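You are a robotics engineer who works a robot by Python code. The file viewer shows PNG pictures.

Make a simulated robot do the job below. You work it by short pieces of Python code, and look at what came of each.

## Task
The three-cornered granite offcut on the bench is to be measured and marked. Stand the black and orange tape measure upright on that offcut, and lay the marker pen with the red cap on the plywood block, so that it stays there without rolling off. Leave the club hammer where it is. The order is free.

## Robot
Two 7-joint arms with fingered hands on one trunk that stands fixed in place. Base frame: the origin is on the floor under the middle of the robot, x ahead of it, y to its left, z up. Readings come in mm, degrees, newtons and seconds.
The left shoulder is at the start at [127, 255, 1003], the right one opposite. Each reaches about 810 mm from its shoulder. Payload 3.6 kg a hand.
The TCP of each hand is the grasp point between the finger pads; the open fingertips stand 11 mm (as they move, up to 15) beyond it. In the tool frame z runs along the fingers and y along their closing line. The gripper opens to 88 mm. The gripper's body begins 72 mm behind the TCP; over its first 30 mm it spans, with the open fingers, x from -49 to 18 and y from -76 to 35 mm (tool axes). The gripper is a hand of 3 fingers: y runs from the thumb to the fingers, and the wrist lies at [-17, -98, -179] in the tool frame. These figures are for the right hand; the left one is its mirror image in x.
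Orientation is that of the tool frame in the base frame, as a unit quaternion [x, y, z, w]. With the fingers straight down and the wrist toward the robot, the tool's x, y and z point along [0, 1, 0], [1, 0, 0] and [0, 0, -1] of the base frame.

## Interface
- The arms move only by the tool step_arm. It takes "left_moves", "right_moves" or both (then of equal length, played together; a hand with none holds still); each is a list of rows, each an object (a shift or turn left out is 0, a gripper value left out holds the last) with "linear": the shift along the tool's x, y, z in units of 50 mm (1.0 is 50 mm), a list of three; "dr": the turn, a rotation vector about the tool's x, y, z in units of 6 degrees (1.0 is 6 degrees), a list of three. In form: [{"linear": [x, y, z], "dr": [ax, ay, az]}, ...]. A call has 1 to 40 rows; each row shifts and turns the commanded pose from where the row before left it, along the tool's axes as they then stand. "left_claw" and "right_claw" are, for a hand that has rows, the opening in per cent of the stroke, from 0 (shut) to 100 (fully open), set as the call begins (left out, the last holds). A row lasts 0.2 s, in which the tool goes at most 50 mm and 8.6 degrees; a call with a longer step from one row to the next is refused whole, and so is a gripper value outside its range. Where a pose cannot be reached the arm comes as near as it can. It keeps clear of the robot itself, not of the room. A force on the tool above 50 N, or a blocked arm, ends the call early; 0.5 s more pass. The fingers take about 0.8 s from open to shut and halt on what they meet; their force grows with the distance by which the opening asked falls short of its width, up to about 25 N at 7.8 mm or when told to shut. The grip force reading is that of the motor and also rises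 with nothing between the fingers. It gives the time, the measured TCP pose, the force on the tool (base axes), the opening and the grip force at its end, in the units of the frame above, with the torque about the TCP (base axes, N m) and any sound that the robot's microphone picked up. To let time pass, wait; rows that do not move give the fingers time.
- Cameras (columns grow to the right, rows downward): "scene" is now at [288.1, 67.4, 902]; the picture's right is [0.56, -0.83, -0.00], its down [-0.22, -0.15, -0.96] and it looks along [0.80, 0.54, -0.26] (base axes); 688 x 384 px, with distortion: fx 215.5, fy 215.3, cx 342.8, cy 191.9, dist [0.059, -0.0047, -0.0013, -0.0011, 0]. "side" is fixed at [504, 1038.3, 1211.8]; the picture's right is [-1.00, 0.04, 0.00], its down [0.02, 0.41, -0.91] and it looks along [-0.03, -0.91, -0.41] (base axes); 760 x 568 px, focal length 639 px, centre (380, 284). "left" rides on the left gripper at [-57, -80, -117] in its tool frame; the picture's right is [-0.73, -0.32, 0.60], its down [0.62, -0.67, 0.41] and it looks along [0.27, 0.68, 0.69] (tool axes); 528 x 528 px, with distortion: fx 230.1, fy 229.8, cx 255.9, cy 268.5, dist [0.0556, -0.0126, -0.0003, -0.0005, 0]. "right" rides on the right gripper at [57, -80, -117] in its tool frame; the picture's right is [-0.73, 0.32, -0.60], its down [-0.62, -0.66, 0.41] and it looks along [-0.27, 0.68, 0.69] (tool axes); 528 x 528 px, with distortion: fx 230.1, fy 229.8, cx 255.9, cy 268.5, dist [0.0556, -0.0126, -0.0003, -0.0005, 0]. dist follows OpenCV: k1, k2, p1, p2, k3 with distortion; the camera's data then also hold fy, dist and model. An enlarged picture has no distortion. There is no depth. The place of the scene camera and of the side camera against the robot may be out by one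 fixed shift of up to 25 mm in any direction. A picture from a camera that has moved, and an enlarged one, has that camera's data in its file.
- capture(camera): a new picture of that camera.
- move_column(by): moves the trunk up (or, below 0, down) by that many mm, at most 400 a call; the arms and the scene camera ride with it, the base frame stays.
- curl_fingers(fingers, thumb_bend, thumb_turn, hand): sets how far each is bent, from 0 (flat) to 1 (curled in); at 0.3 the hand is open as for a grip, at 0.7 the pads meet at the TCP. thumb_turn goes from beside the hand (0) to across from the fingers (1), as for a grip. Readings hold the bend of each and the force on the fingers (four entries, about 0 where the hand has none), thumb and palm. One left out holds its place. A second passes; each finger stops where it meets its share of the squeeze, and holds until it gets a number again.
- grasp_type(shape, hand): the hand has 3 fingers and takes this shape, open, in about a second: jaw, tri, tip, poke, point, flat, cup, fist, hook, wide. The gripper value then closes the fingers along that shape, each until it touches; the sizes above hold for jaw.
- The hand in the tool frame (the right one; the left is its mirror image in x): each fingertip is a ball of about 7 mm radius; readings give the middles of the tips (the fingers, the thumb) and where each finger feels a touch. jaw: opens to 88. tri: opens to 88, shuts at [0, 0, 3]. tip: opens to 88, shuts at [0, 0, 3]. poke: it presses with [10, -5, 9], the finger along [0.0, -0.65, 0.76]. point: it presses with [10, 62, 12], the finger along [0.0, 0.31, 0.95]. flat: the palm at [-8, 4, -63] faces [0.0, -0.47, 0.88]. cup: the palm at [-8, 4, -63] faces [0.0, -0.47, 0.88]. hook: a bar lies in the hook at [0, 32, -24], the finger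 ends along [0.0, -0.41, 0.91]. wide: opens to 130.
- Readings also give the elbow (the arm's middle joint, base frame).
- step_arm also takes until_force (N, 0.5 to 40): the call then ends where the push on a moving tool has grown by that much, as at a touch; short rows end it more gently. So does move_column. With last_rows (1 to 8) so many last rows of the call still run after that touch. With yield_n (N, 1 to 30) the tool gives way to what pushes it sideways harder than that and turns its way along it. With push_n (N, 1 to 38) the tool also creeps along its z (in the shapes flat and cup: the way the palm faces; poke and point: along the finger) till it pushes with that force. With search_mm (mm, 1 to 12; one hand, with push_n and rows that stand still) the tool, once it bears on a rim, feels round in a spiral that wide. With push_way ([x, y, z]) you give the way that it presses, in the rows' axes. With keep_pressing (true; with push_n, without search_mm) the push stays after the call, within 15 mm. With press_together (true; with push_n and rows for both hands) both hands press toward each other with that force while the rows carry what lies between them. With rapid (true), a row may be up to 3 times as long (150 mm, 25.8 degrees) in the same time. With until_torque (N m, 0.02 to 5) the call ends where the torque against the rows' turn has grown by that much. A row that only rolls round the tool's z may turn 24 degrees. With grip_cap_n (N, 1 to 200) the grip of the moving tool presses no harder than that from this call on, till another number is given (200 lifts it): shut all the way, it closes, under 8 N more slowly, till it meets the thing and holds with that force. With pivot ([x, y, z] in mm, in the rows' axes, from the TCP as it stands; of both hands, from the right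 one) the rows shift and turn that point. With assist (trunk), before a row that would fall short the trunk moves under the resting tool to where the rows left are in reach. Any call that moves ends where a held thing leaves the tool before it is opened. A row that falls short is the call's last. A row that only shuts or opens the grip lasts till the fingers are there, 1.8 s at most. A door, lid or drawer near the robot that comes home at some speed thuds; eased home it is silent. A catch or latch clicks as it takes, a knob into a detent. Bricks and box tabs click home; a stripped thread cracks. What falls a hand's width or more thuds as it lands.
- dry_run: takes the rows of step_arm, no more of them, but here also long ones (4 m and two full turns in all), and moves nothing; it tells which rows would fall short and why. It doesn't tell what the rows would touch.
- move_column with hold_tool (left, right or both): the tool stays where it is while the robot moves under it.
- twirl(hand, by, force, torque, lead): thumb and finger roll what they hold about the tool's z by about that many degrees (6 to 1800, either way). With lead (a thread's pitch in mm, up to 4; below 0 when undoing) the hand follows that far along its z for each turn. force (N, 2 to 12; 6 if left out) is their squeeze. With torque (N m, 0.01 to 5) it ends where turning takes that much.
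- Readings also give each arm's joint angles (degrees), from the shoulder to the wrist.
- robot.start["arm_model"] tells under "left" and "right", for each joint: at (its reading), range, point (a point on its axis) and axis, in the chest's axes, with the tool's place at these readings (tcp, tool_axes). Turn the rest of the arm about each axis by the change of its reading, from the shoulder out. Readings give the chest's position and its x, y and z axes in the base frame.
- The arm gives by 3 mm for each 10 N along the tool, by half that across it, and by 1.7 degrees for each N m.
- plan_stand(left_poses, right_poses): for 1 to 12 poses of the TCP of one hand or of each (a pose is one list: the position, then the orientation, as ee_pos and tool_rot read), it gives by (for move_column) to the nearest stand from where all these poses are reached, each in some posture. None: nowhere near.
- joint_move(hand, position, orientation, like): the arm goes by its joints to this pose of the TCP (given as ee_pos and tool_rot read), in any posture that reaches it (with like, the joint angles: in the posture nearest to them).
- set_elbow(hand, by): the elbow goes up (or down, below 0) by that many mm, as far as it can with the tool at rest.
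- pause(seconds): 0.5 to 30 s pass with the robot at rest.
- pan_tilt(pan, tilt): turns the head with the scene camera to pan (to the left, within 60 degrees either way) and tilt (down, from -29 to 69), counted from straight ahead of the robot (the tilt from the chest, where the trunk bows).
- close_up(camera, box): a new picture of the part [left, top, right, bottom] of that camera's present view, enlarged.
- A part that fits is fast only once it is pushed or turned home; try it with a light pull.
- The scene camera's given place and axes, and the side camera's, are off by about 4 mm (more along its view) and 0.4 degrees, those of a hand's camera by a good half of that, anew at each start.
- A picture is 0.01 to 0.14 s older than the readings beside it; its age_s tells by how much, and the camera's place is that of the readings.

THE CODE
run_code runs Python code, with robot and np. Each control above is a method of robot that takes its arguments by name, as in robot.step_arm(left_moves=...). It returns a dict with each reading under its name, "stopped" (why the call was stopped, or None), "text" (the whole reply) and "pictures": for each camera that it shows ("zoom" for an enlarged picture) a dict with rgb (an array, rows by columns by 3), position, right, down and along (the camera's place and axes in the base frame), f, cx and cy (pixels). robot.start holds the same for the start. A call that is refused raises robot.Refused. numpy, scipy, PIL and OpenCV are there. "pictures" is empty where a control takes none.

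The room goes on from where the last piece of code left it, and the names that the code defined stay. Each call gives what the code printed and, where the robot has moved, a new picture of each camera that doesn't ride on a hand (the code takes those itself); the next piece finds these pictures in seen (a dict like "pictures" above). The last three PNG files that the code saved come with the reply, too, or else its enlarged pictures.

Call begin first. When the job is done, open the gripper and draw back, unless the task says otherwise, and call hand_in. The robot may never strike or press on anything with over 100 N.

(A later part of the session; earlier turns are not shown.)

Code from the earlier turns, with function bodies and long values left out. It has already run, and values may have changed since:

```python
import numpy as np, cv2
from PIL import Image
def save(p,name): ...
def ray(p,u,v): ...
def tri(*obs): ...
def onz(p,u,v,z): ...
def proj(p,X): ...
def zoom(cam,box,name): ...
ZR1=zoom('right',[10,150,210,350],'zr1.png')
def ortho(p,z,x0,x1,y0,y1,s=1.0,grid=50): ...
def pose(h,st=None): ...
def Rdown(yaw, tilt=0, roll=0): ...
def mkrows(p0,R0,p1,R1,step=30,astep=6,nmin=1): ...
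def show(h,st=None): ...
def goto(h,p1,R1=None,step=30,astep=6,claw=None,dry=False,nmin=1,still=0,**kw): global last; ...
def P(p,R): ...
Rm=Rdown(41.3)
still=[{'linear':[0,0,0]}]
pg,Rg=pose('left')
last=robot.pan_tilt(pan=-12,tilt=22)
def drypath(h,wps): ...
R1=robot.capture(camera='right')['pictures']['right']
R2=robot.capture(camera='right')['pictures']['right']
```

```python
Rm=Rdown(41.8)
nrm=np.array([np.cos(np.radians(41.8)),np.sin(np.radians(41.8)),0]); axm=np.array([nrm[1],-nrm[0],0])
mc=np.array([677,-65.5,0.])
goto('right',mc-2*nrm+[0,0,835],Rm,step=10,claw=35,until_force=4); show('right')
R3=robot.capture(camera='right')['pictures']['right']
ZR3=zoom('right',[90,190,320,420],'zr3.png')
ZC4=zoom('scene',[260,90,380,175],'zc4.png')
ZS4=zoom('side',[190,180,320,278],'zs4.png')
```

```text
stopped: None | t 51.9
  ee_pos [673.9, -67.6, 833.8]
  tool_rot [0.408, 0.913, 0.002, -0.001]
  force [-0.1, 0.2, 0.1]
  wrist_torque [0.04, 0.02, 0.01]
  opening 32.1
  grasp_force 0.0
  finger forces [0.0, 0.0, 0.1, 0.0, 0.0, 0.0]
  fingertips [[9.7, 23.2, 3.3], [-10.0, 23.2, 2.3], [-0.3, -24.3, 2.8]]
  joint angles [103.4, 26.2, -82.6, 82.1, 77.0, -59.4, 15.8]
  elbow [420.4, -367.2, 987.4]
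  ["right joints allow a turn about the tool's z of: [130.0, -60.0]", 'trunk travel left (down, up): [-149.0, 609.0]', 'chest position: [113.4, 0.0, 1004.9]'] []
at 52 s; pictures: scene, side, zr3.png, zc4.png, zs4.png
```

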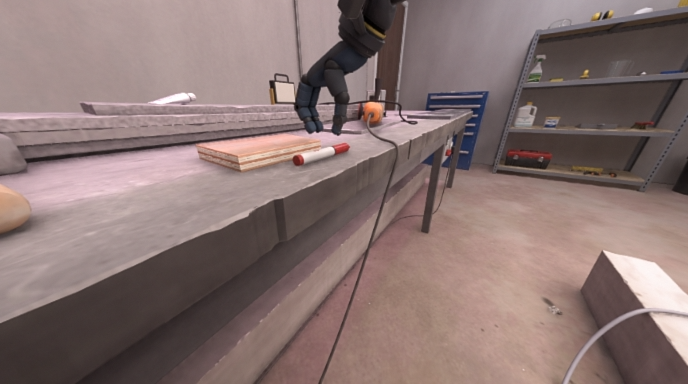

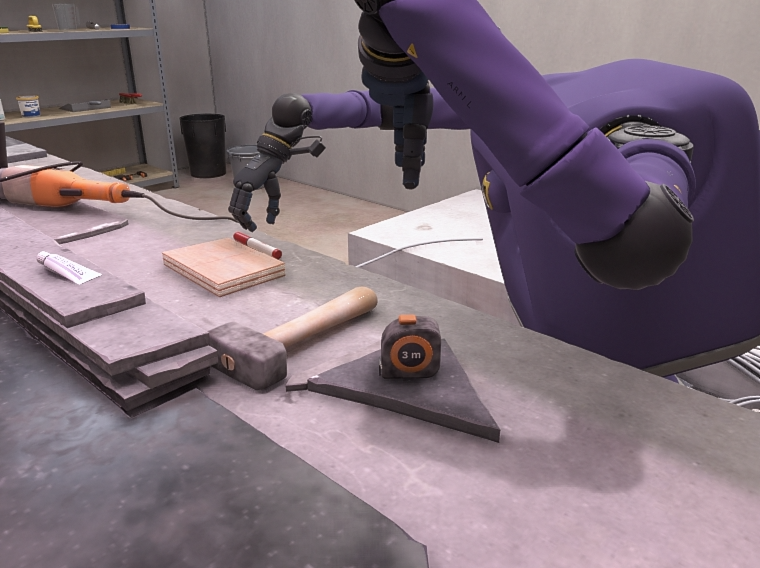

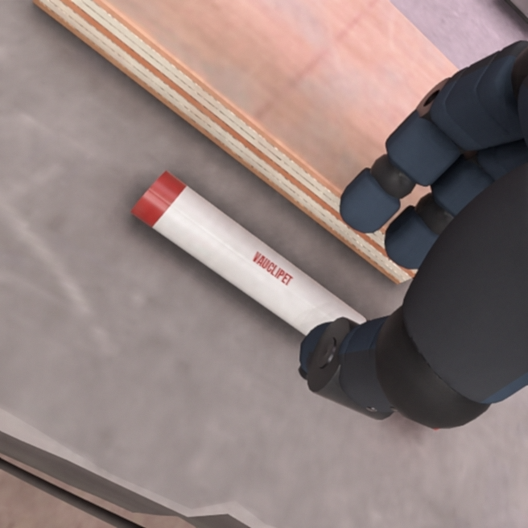

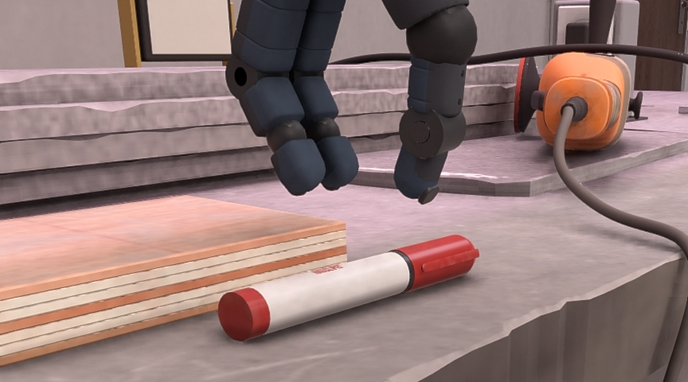

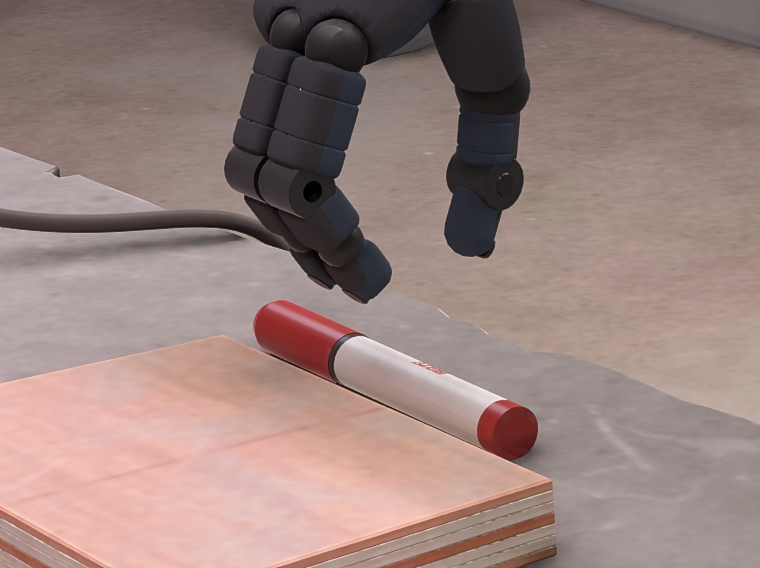

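```python
p,R=pose('right')
def intool(X): return R.inv().apply(np.array(X)-p).round(1)
for z_ in [799,801,803]:
    print(z_,[intool(onz(ZR3,*uv,z_)) for uv in [(187,186),(153,227),(366,318),(303,333)]])
print('ply top',[intool(onz(ZR3,*uv,814)) for uv in [(120,17),(340,198)]])
print('ply bot',[intool(onz(ZR3,*uv,792)) for uv in [(34,2),(398,284)]])
print(tri((ZR3,170,206),(R2,141,304),(R1,164,264)))
print('ply corner',tri((R2,89,209),(R1,131,202),(ZR1,163,239)),tri((R2,173,159),(R1,184,166),(ZR1,167,85)))
print('ply corner bottom',tri((R2,86,222),(R1,128,211),(ZR1,163,254)),tri((ZR3,398,284),(R2,237,325),(R1,228,286),(ZR1,420,270)))
print(proj(ZR3,[p+R.apply(t) for t in last['right_fingertips']]))
Image.fromarray(ortho(ZR3,801,610,750,-140,0,4,10)).save('o1.png')
```

```text
799 [array([55. , 12.8, 35. ]), array([55. , -4.8, 35. ]), array([-19.6,  13.3,  34.8]), array([-0.9, -4.8, 34.8])]
801 [array([55.1, 11.6, 33. ]), array([55.1, -5.8, 33. ]), array([-18.6,  12. ,  32.8]), array([-0.1, -5.8, 32.8])]
803 [array([55.1, 10.3, 31. ]), array([55. , -6.8, 31. ]), array([-17.6,  10.9,  30.8]), array([ 0.7, -6.8, 30.8])]
ply top [array([101.1,  36.2,  20.3]), array([14.1, 35.6, 19.9])]
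ply bot [array([126.6,  37.3,  42.3]), array([-30.7,  38.7,  41.8])]
(array([642.2, -22.5, 794. ]), [0.5, 0.8, 1.1])
ply corner (array([619.4,  61.4, 803.7]), [1.0, 1.0, 0.9]) (array([713.3, 143.1, 802.4]), [2.2, 1.0, 1.3])
ply corner bottom (array([618.8,  59.5, 787.1]), [1.2, 1.2, 1.0]) (array([738.6, -63.3, 777.6]), [1.5, 0.4, 1.3, 1.7])
[[365.9 213.4]
 [414.2 250.3]
 [333.1 370.8]]
at 52 s; pictures: o1.png
```

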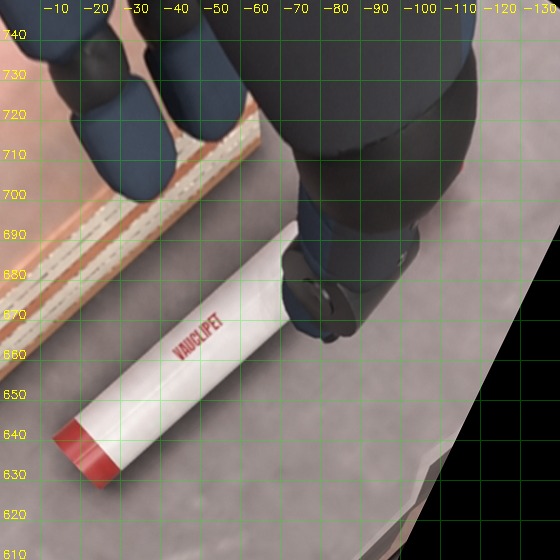

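```python
p,R=pose('right')
goto('right',[p[0],p[1],812],R,step=3,until_force=2); show('right')
ZR4=zoom('right',[90,170,320,400],'zr4.png')
ZC4=zoom('scene',[260,100,380,185],'zc4.png')
ZS4=zoom('side',[190,180,320,278],'zs4.png')
```

```text
stopped: None | t 53.8
  ee_pos [671.8, -67.5, 812.8]
  tool_rot [0.408, 0.913, 0.002, -0.001]
  force [0.3, -0.4, -0.4]
  wrist_torque [-0.02, 0.0, 0.03]
  opening 32.1
  grasp_force 0.0
  finger forces [0.0, 0.0, 0.1, 0.1, 0.0, 0.0]
  fingertips [[9.7, 23.2, 3.3], [-10.0, 23.2, 2.3], [-0.3, -24.3, 2.8]]
  joint angles [101.3, 26.3, -83.2, 82.1, 75.2, -57.7, 16.0]
  elbow [419.5, -365.7, 977.9]
  ["right joints allow a turn about the tool's z of: [130.0, -60.0]", 'trunk travel left (down, up): [-149.0, 609.0]', 'chest position: [113.4, -0.1, 1004.9]'] []
at 54 s; pictures: scene, side, zr4.png, zc4.png, zs4.png
```

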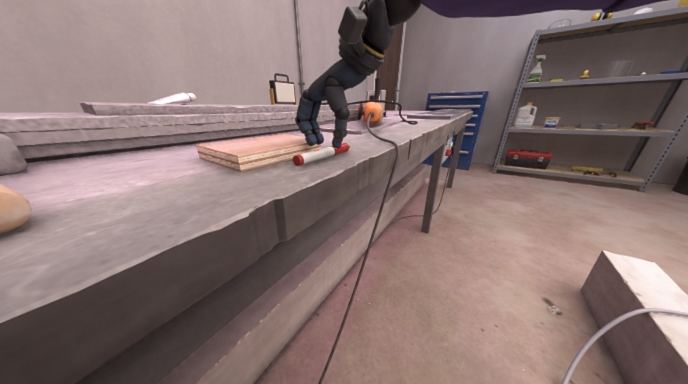

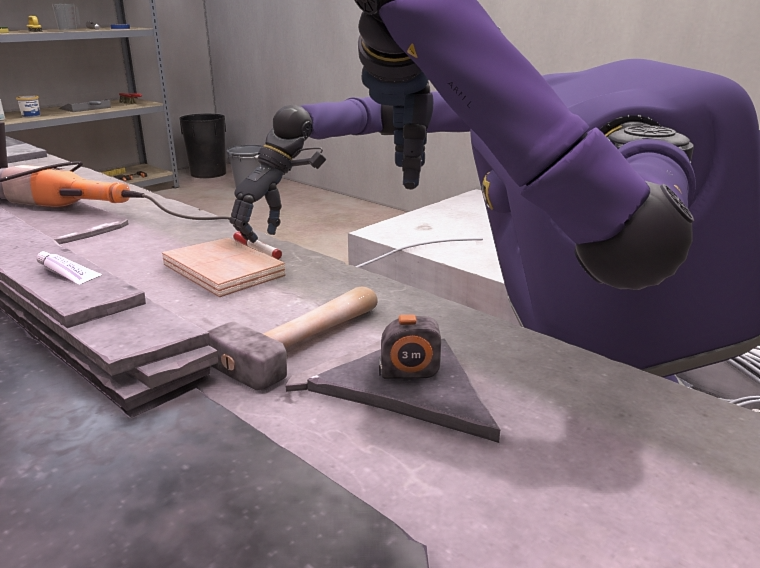

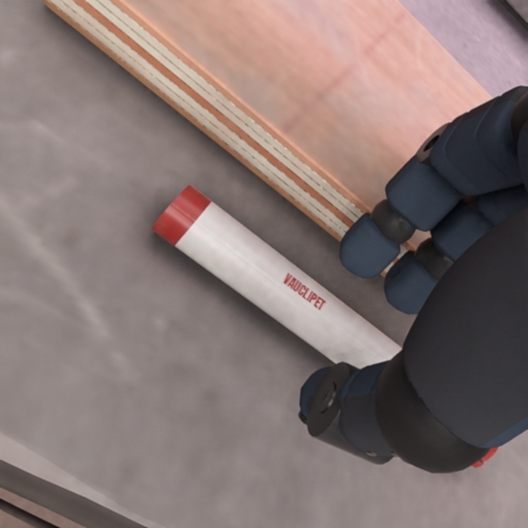

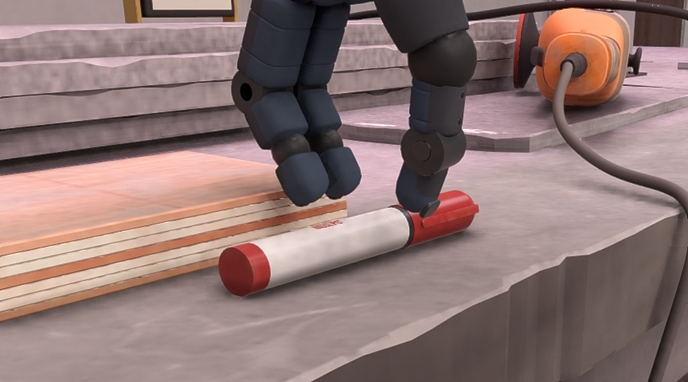

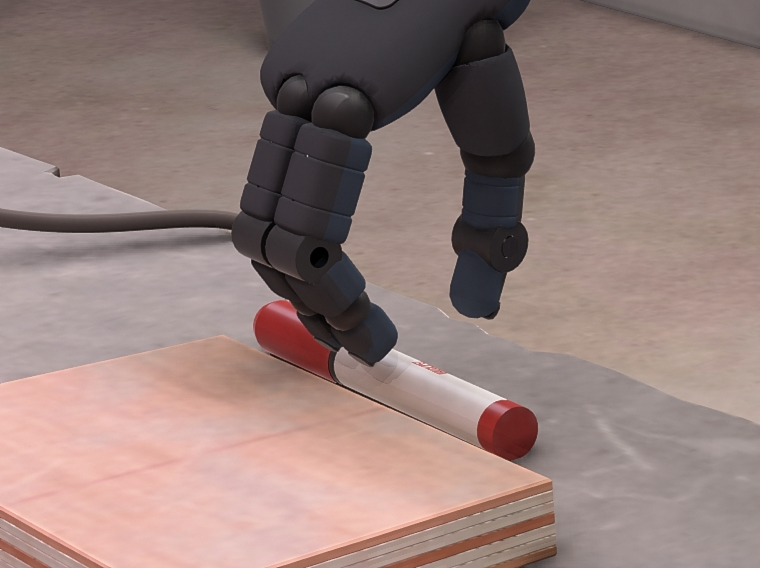

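```python
p,R=pose('right')
tips=np.array([p+R.apply(t) for t in last['right_fingertips']])
def corr(pic,obs):
    q=dict(pic); pr=proj(pic,tips); d=(np.array(obs)-pr); print(' tip residuals',d.round(1).tolist())
    d=d.mean(0); dep=(tips.mean(0)-pic['position'])@pic['along']
    q['position']=np.array(pic['position'])-(d[0]*np.array(pic['right'])+d[1]*np.array(pic['down']))*dep/pic['f']
    print(' shift',(q['position']-pic['position']).round(1)); return q
cC=corr(ZC4,[(305,181),(339,175),(419,192)])
cS=corr(ZS4,[(372,341),(327,328),(474,296)])
print(proj(ZR4,tips))
# tail end face centre, cap joint
A=tri((cC,238,270),(cS,513,432),(ZR4,169,207)); print(A,intool(A[0]))
A=tri((cC,238,270),(cS,513,432)); print(A,intool(A[0]))
A=tri((cC,238,270),(ZR4,169,207)); print(A,intool(A[0]))
for z_ in [791,794,797]:
    print(z_,[intool(onz(ZR4,*uv,z_)) for uv in [(211,202),(176,245),(401,347),(335,362)]])
    print('   ply top',[intool(onz(ZR4,*uv,z_+13)) for uv in [(115,0),(365,209)]],'bot',[intool(onz(ZR4,*uv,z_-9)) for uv in [(45,3),(338,239)]])
```

```text
tip residuals [[10.5, -45.1], [9.6, -40.7], [10.4, -44.5]]
 shift [ -5.3   5.1 -15.3]
 tip residuals [[-22.1, -39.6], [-31.0, -34.0], [-27.3, -39.5]]
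 shift [ -8.2   5.1 -10.8]
[[361.6 256.6]
 [410.  293.6]
 [327.8 413.4]]
(array([636.1, -16.7, 789.6]), [1.5, 0.6, 1.3]) [61.6  7.2 23.4]
(array([635.9, -17.7, 789.1]), [0.7, 0.7]) [61.   6.4 23.9]
(array([636.9, -16.3, 788.8]), [1.3, 1.3]) [61.3  8.1 24.2]
791 [array([54. , 18.1, 22. ]), array([53.8, -0.6, 22. ]), array([-24.8,  18.9,  21.8]), array([-4.6, -0.7, 21.8])]
   ply top [array([111.1,  44.4,   9.3]), array([14. , 45.5,  9. ])] bot [array([130.2,  45.5,  31.4]), array([10.6, 46.3, 31. ])]
794 [array([54., 16., 19.]), array([53.8, -2.2, 19. ]), array([-23. ,  16.7,  18.8]), array([-3.3, -2.4, 18.8])]
   ply top [array([109.7,  41.4,   6.3]), array([14.9, 42.5,  6. ])] bot [array([128.7,  42.9,  28.4]), array([11.5, 43.8, 28. ])]
797 [array([54. , 13.9, 16. ]), array([53.9, -3.9, 16. ]), array([-21.2,  14.6,  15.8]), array([-2. , -4.1, 15.8])]
   ply top [array([108.3,  38.5,   3.3]), array([15.9, 39.5,  3. ])] bot [array([127.2,  40.4,  25.4]), array([12.4, 41.2, 25. ])]
at 54 s; pictures: none, as the robot has not moved
```

```python
p,R=pose('right')
last=robot.step_arm(right_moves=[{'linear':[0,0.05,0]}]*2+still); print(last['right_ee_pos'])
last=robot.step_arm(right_moves=[{'linear':[0,0,0.04]}]*6,until_force=2); print(last['right_ee_pos'],last['stopped'])
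show('right')
ZR5=zoom('right',[90,170,320,400],'zr5.png')
ZC5=zoom('scene',[260,100,380,185],'zc5.png')
ZS5=zoom('side',[190,180,320,278],'zs5.png')
```

```text
[676.9, -64.4, 813.7]
[677.8, -63.5, 801.7] None
stopped: None | t 55.9
  ee_pos [677.8, -63.5, 801.7]
  tool_rot [0.408, 0.913, 0.001, 0.0]
  force [0.0, -0.9, 0.5]
  wrist_torque [0.01, -0.01, -0.02]
  opening 32.1
  grasp_force 0.0
  finger forces [0.0, 0.0, 0.0, 0.0, 0.1, 0.1]
  fingertips [[9.7, 23.2, 3.3], [-10.0, 23.2, 2.3], [-0.3, -24.3, 2.8]]
  joint angles [100.8, 25.3, -84.6, 80.4, 75.1, -55.9, 15.6]
  elbow [421.2, -361.1, 975.0]
  ["right joints allow a turn about the tool's z of: [130.0, -60.0]", 'trunk travel left (down, up): [-149.0, 609.0]', 'chest position: [112.2, 0.3, 1007.0]'] []
at 56 s; pictures: scene, side, zr5.png, zc5.png, zs5.png
```

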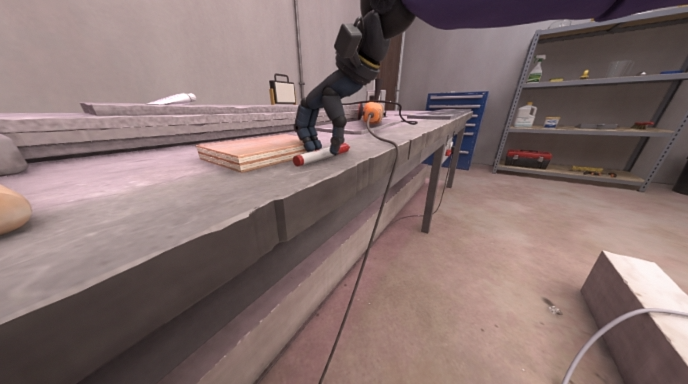

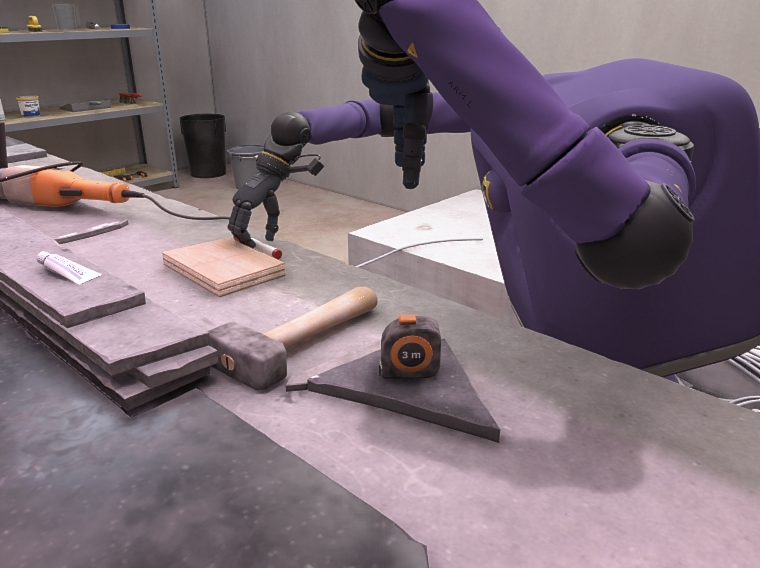

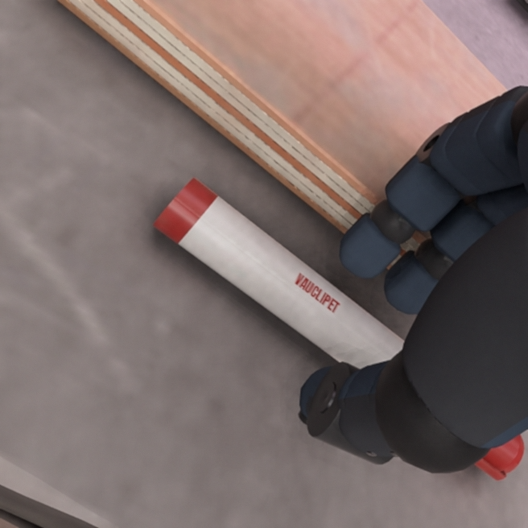

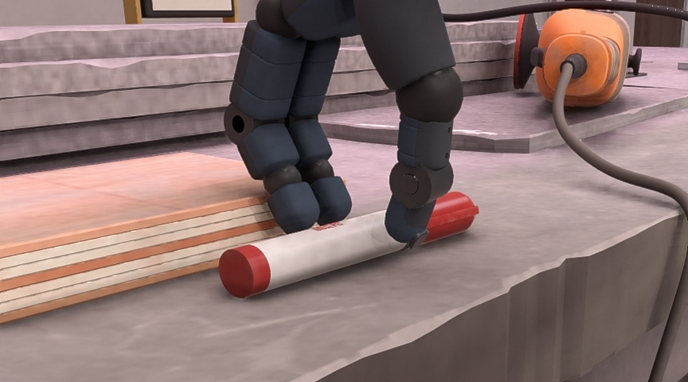

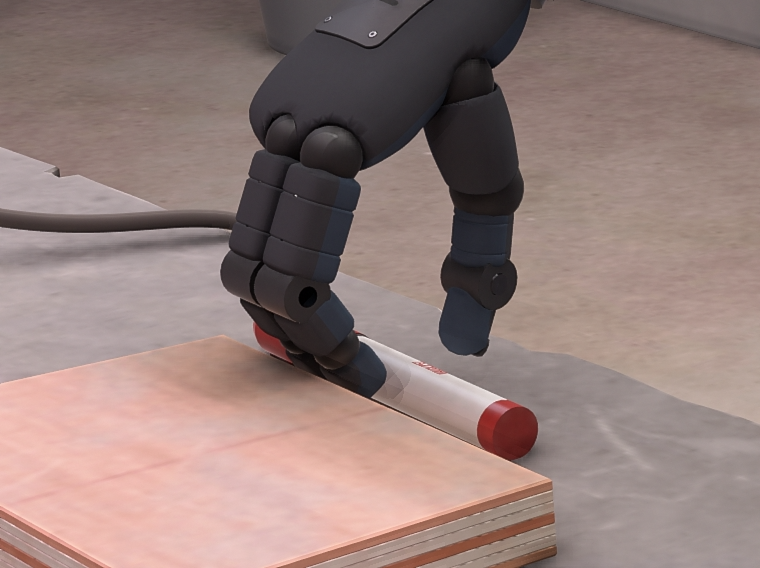

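```python
last=robot.step_arm(right_moves=[{'linear':[0,0,0.02]}]*13,until_force=2); print(last['right_ee_pos'],last['stopped'])
show('right')
ZR5=zoom('right',[90,170,320,400],'zr5.png')
ZC5=zoom('scene',[260,100,380,185],'zc5.png')
ZS5=zoom('side',[190,180,320,278],'zs5.png')
```

```text
[677.2, -65.2, 795.0] stopped in row 9 (right hand): the force on the tool changed by as much as was asked; the commanded pose now lies on the row's line, as far along as the tool got
stopped: stopped in row 9 (right hand): the force on the tool changed by as much as was asked; the commanded pose now lies on the row's line, as far along as the tool got | t 58.1
  ee_pos [677.2, -65.2, 795.0]
  tool_rot [0.408, 0.913, 0.002, -0.001]
  force [-1.4, 0.0, -0.1]
  wrist_torque [-0.01, 0.0, 0.03]
  opening 30.1
  grasp_force 0.0
  finger forces [0.7, 0.1, 0.0, 0.0, 0.0, 0.0]
  fingertips [[10.5, 22.7, 4.4], [-10.5, 23.6, 4.5], [-0.3, -24.3, 2.8]]
  joint angles [100.0, 25.4, -84.6, 80.4, 74.5, -55.3, 15.6]
  elbow [419.9, -364.0, 970.3]
  ["right joints allow a turn about the tool's z of: [130.0, -60.0]", 'trunk travel left (down, up): [-149.0, 609.0]', 'chest position: [112.2, 0.2, 1006.9]', "stopped in row 9 (right hand): the force on the tool changed by as much as was asked; the commanded pose now lies on the row's line, as far along as the tool got"] ['right_touch: [[9.7, 40.4, -9.0], -, -]']
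at 58 s; pictures: scene, side, zr5.png, zc5.png, zs5.png
```

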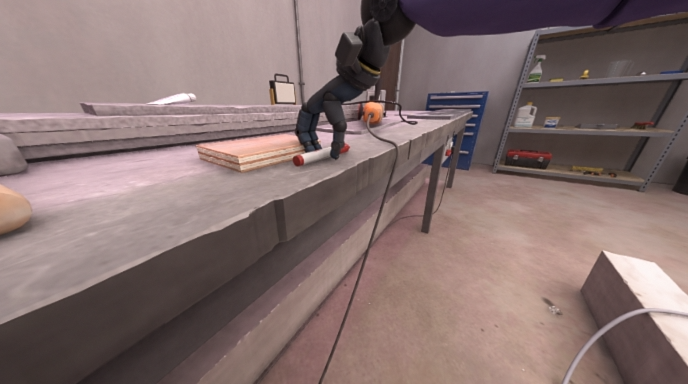

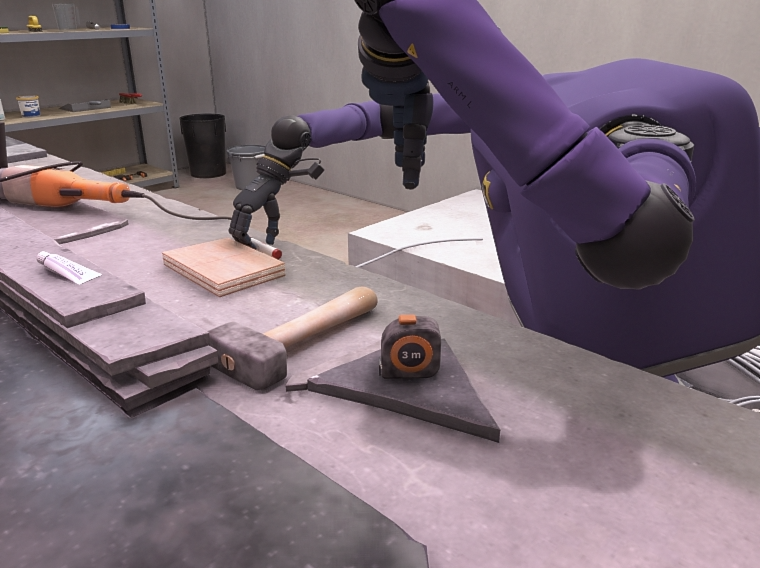

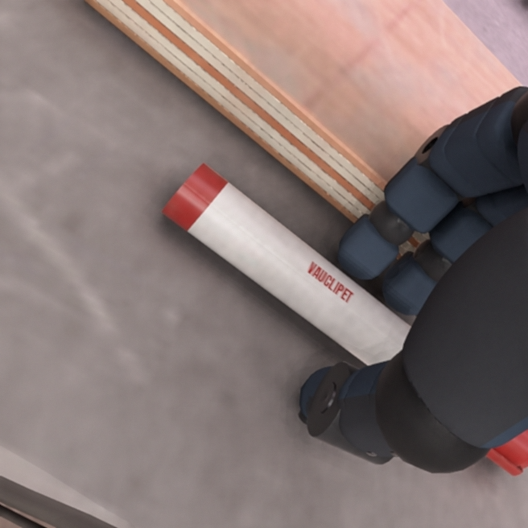

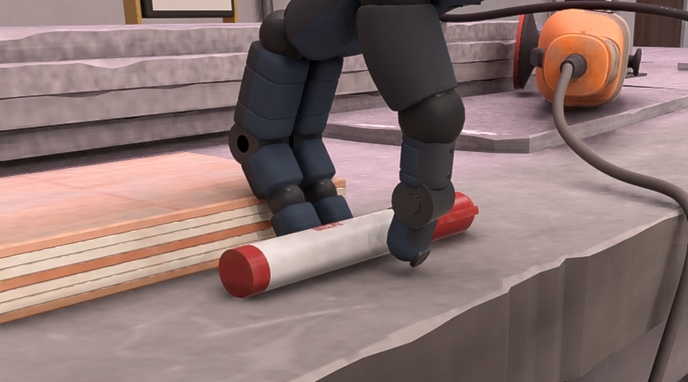

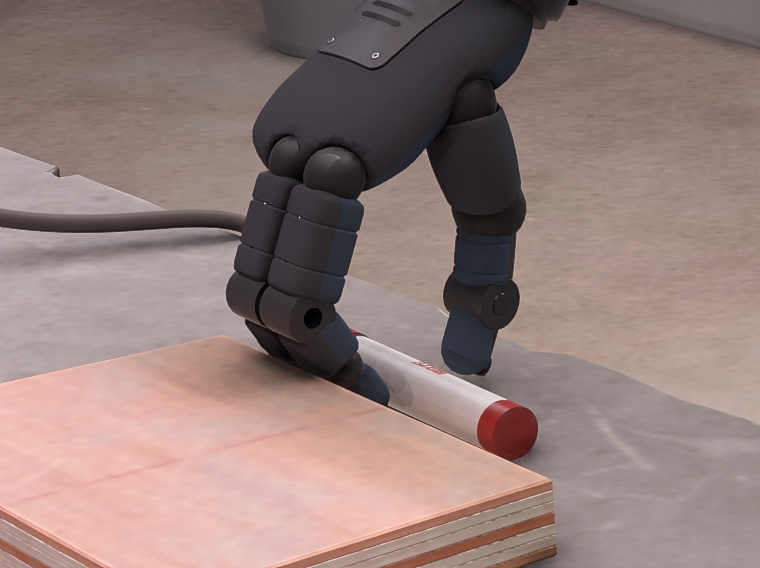

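```python
last=robot.step_arm(right_moves=still+[{'linear':[0,0.02,0]}]*2+still*2,right_claw=26,grip_cap_n=7); print(last['right_ee_pos'],last['right_opening'],last['right_finger forces'],last['stopped'])
last=robot.step_arm(right_moves=still*5,right_claw=0,grip_cap_n=7); show('right')
ZR5=zoom('right',[90,170,320,400],'zr5.png')
ZC5=zoom('scene',[260,100,380,185],'zc5.png')
ZS5=zoom('side',[190,180,320,278],'zs5.png')
```

```text
[678.0, -63.0, 794.3] 21.7 [0.1, 0.0, 0.0, 0.1, 0.1, 0.0] None
stopped: None | t 61.1
  ee_pos [678.1, -63.1, 794.5]
  tool_rot [0.408, 0.913, 0.002, -0.001]
  force [0.7, 0.4, 1.6]
  wrist_torque [0.01, 0.0, -0.02]
  opening 11.0
  grasp_force 7.1
  finger forces [3.3, 3.3, 0.0, 0.1, 6.2, 0.0]
  fingertips [[9.6, 14.4, 3.3], [-9.5, 15.5, 3.9], [0.2, -13.3, 2.8]]
  joint angles [100.1, 24.9, -84.6, 79.8, 74.6, -55.4, 15.4]
  elbow [421.5, -360.8, 974.0]
  ["right joints allow a turn about the tool's z of: [120.0, -60.0]", 'trunk travel left (down, up): [-149.0, 609.0]', 'chest position: [112.2, 0.3, 1006.9]'] ['right_touch: [[9.9, 8.2, 5.1], [-10.3, 8.4, 5.1], [-0.5, -7.5, 4.6]]']
at 61 s; pictures: scene, side, zr5.png, zc5.png, zs5.png
```

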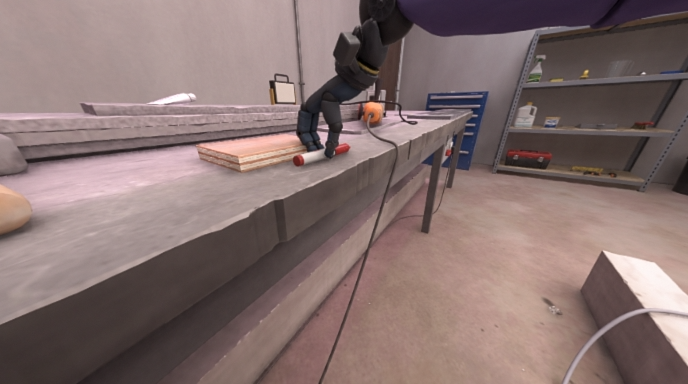

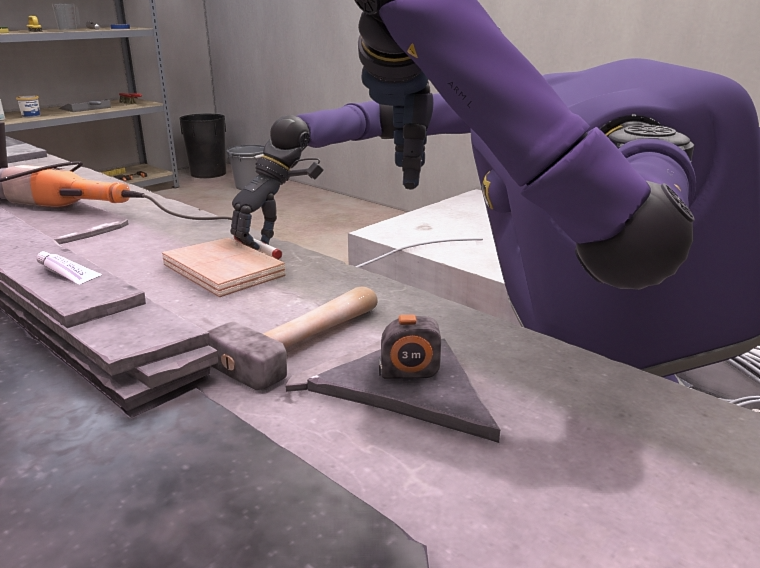

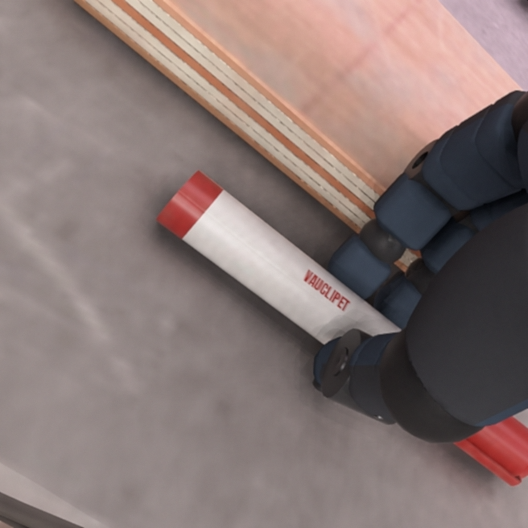

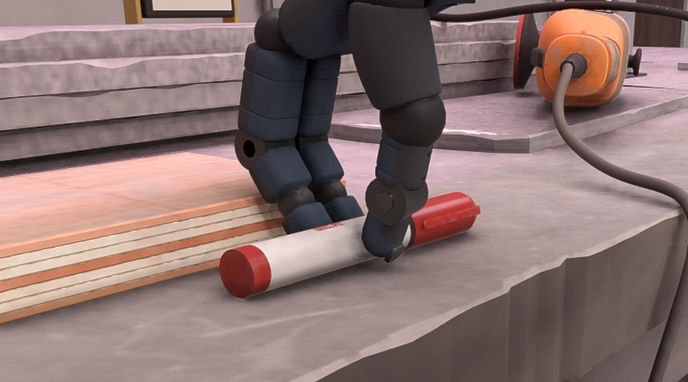

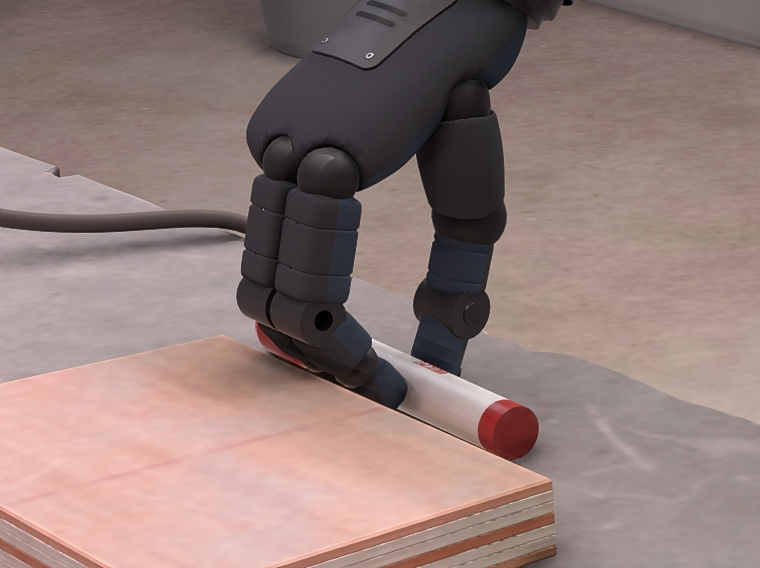

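```python
last=robot.step_arm(right_moves=still*3,right_claw=23); print(last['right_ee_pos'],last['right_opening'],last['right_finger forces'],last['stopped'])
last=robot.step_arm(right_moves=[{'linear':[0,0,0.015]}]*3,until_force=2); print(last['right_ee_pos'],last['right_finger forces'],last['stopped'])
last=robot.step_arm(right_moves=still*5,right_claw=0,grip_cap_n=7); show('right')
pm,Rmg=pose('right')
last=robot.step_arm(right_moves=[{'linear':[0,0,-0.06]}]*5+still*3); show('right')
ZR5=zoom('right',[90,170,320,400],'zr5.png')
ZC5=zoom('scene',[260,100,380,185],'zc5.png')
ZS5=zoom('side',[190,180,320,278],'zs5.png')
```

```text
[678.0, -63.2, 794.2] 18.6 [0.1, 0.1, 0.0, 0.0, 0.0, 0.0] None
[678.9, -63.2, 792.7] [0.9, 0.1, 0.1, 0.1, 0.0, 0.0] None
stopped: None | t 65.0
  ee_pos [678.8, -63.1, 792.2]
  tool_rot [0.408, 0.913, 0.002, -0.001]
  force [1.2, -0.5, -0.1]
  wrist_torque [-0.01, 0.02, 0.01]
  opening 12.0
  grasp_force 6.5
  finger forces [3.4, 2.9, 0.0, 0.0, 6.3, 0.0]
  fingertips [[10.4, 13.4, 3.8], [-10.1, 13.2, 3.9], [0.2, -15.4, 2.9]]
  joint angles [99.8, 24.9, -84.6, 79.8, 74.4, -55.2, 15.4]
  elbow [424.2, -358.4, 969.8]
  ["right joints allow a turn about the tool's z of: [120.0, -60.0]", 'trunk travel left (down, up): [-149.0, 609.0]', 'chest position: [112.3, 0.3, 1006.9]'] ['right_touch: [[9.7, 8.0, 2.4], [-10.3, 8.2, 2.9], [-0.6, -8.8, 3.3]]']
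stopped: None | t 66.6
  ee_pos [679.8, -63.6, 807.6]
  tool_rot [0.408, 0.913, 0.001, 0.0]
  force [0.3, -0.6, 0.0]
  wrist_torque [0.0, 0.0, -0.02]
  opening 11.9
  grasp_force 7.0
  finger forces [3.0, 2.9, 0.0, 0.1, 5.8, 0.1]
  fingertips [[9.8, 12.9, 2.9], [-10.6, 13.1, 3.4], [0.2, -15.4, 2.9]]
  joint angles [101.0, 24.9, -83.8, 79.9, 75.4, -56.7, 15.2]
  elbow [423.7, -363.2, 975.2]
  ["right joints allow a turn about the tool's z of: [120.0, -60.0]", 'trunk travel left (down, up): [-149.0, 609.0]', 'chest position: [112.3, 0.3, 1006.9]'] ['right_touch: [[10.1, 7.8, 3.7], [-10.0, 8.1, 3.8], [0.0, -9.2, 3.3]]']
at 67 s; pictures: scene, side, zr5.png, zc5.png, zs5.png
```

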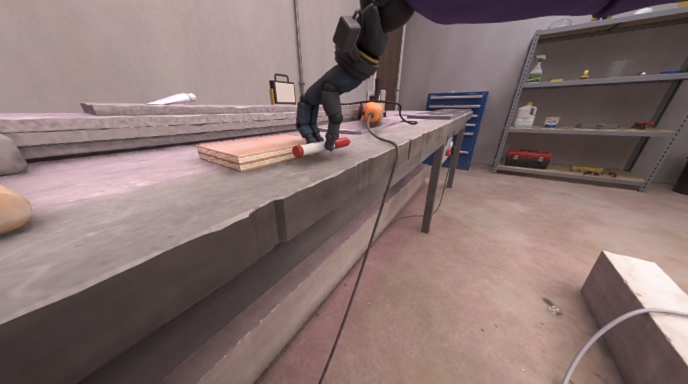

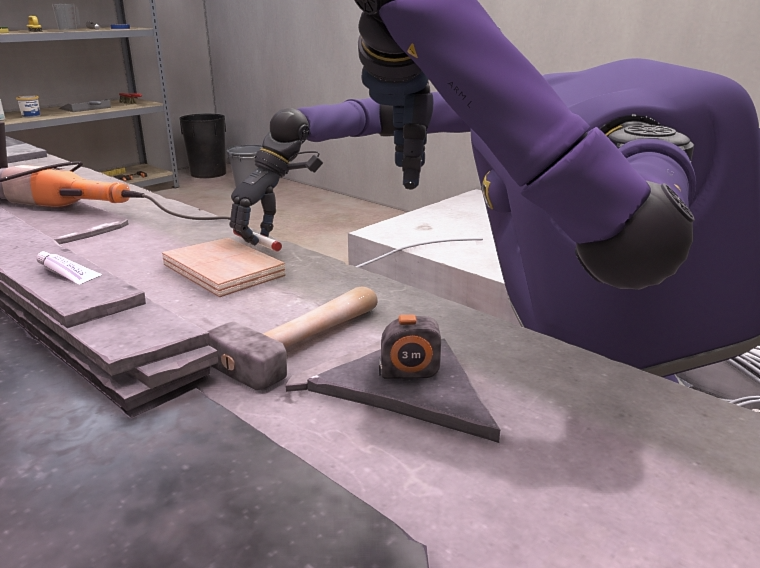

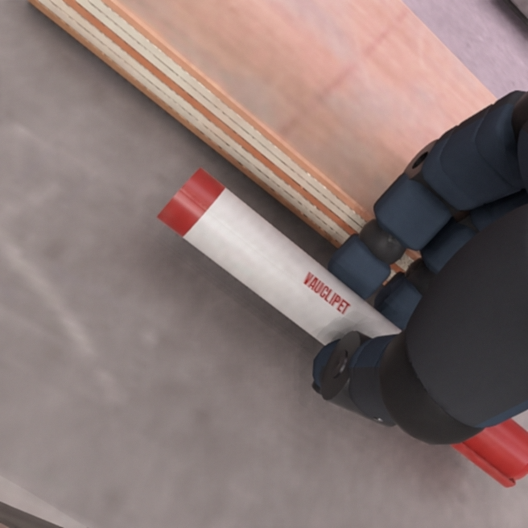

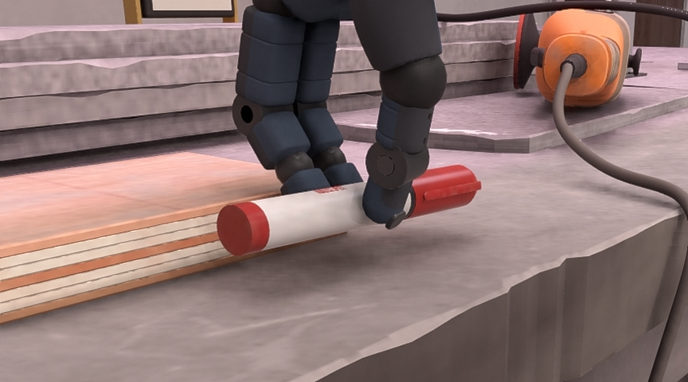

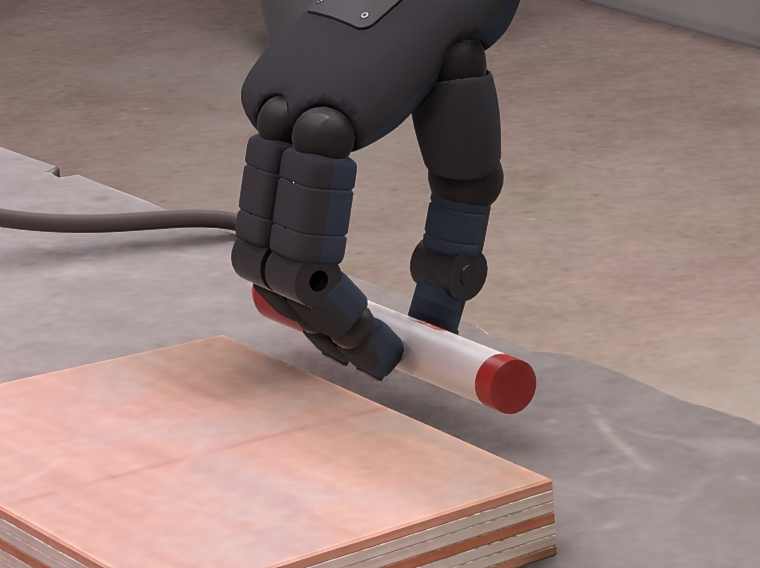

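```python
goto('right',[679,-63,845],Rmg,step=8); print(last['right_ee_pos'],last['stopped'])
print(goto('right',[719,37,845],Rmg,dry=True))
goto('right',[719,37,845],Rmg,step=10,still=2); show('right')
R6=robot.capture(camera='right')['pictures']['right']; save(R6,'r6.png')
Image.fromarray(ortho(R6,803,590,860,-100,170,2.5,20)).save('o1.png')
ZS5=zoom('side',[150,170,320,298],'zs5.png')
```

```text
[678.9, -62.1, 845.1] None
every row is in reach
right fingertips at the last pose, as now bent (base frame): [[721.0, 53.0, 843.0], [734.0, 38.0, 843.0], [707.0, 27.0, 842.0]]
stopped: None | t 71.4
  ee_pos [717.6, 34.7, 845.4]
  tool_rot [0.408, 0.913, 0.001, 0.0]
  force [0.3, 0.1, -0.3]
  wrist_torque [0.01, 0.01, 0.02]
  opening 11.9
  grasp_force 7.1
  finger forces [3.3, 3.8, 0.0, 0.0, 6.9, 0.0]
  fingertips [[10.1, 13.0, 3.9], [-10.0, 13.3, 3.3], [0.5, -14.0, 2.0]]
  joint angles [105.6, 2.7, -81.4, 52.1, 78.9, -59.2, 8.3]
  elbow [441.9, -239.3, 1000.3]
  ["right joints allow a turn about the tool's z of: [70.0, -20.0]", 'trunk travel left (down, up): [-149.0, 609.0]', 'chest position: [114.1, 1.4, 1004.0]'] ['right_touch: [[10.4, 7.6, 3.7], [-9.9, 8.2, 3.8], [-0.1, -7.9, 4.2]]']
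at 71 s; pictures: scene, side, r6.png, o1.png, zs5.png
```

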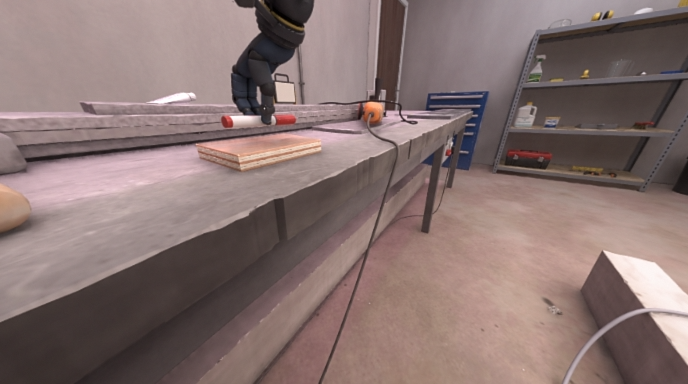

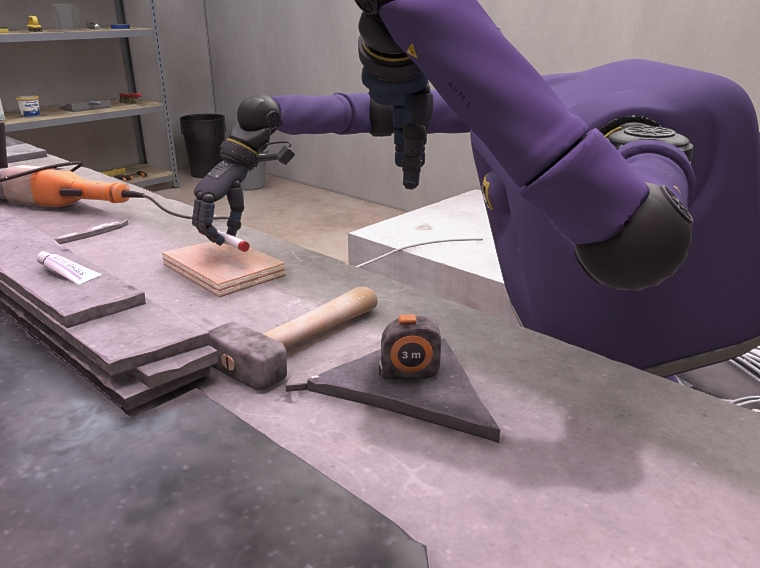

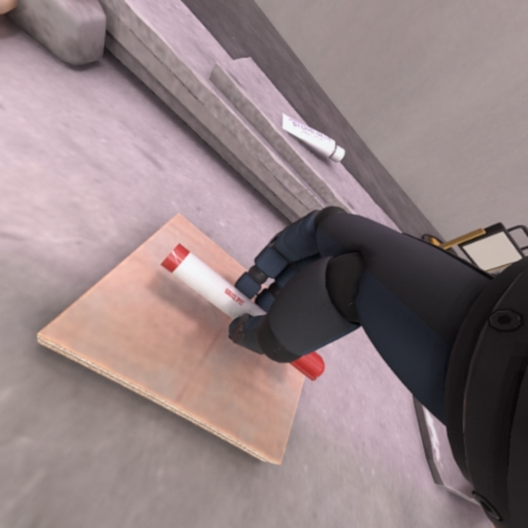

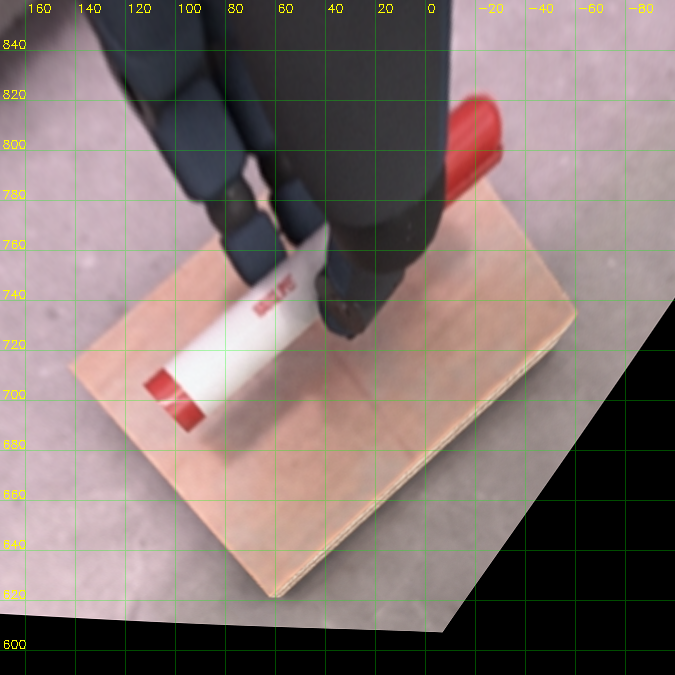

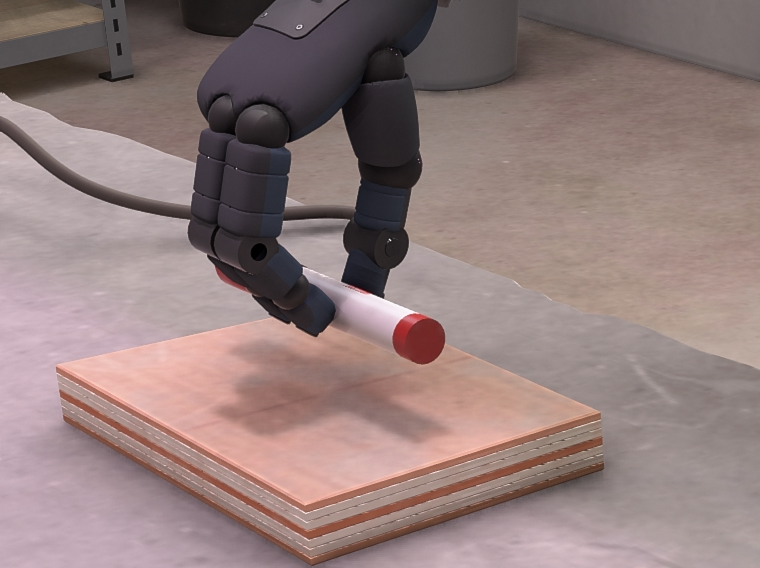

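```python
goto('right',[720,41,826],Rmg,step=4,still=1); print(last['right_ee_pos'],last['stopped'])
last=robot.step_arm(right_moves=[{'linear':[0,0,0.016]}]*20,until_force=1.5); print(last['right_ee_pos'],last['stopped'])
last=robot.pause(seconds=0.6); show('right'); print(last.get('right_mean force'))
ZR5=zoom('right',[90,170,360,440],'zr5.png')
ZC5=zoom('scene',[190,90,330,180],'zc5.png')
ZS5=zoom('side',[150,170,320,298],'zs5.png')
```

```text
[720.1, 42.9, 825.9] None
[720.9, 42.8, 819.0] stopped in row 13 (right hand): the force on the tool changed by as much as was asked; the commanded pose now lies on the row's line, as far along as the tool got
stopped: None | t 77.0
  ee_pos [720.8, 42.8, 818.9]
  tool_rot [0.408, 0.913, 0.004, -0.002]
  force [1.1, 0.1, 1.0]
  wrist_torque [0.01, -0.03, -0.02]
  opening 12.0
  grasp_force 7.3
  finger forces [3.3, 4.5, 0.0, 0.0, 7.0, 0.0]
  fingertips [[10.1, 13.0, 3.9], [-9.7, 13.4, 4.2], [0.5, -14.0, 2.0]]
  joint angles [102.7, 1.4, -81.6, 50.3, 77.4, -56.5, 7.8]
  elbow [442.8, -235.9, 984.2]
  ['trunk travel left (down, up): [-148.0, 610.0]', 'chest position: [114.0, 1.5, 1004.1]'] ['right_touch: [[9.5, 8.1, 4.1], [-9.4, 8.6, 3.6], [-0.9, -8.8, 4.8]]']
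[0.46, -0.07, 1.28]
at 77 s; pictures: scene, side, zr5.png, zc5.png, zs5.png
```

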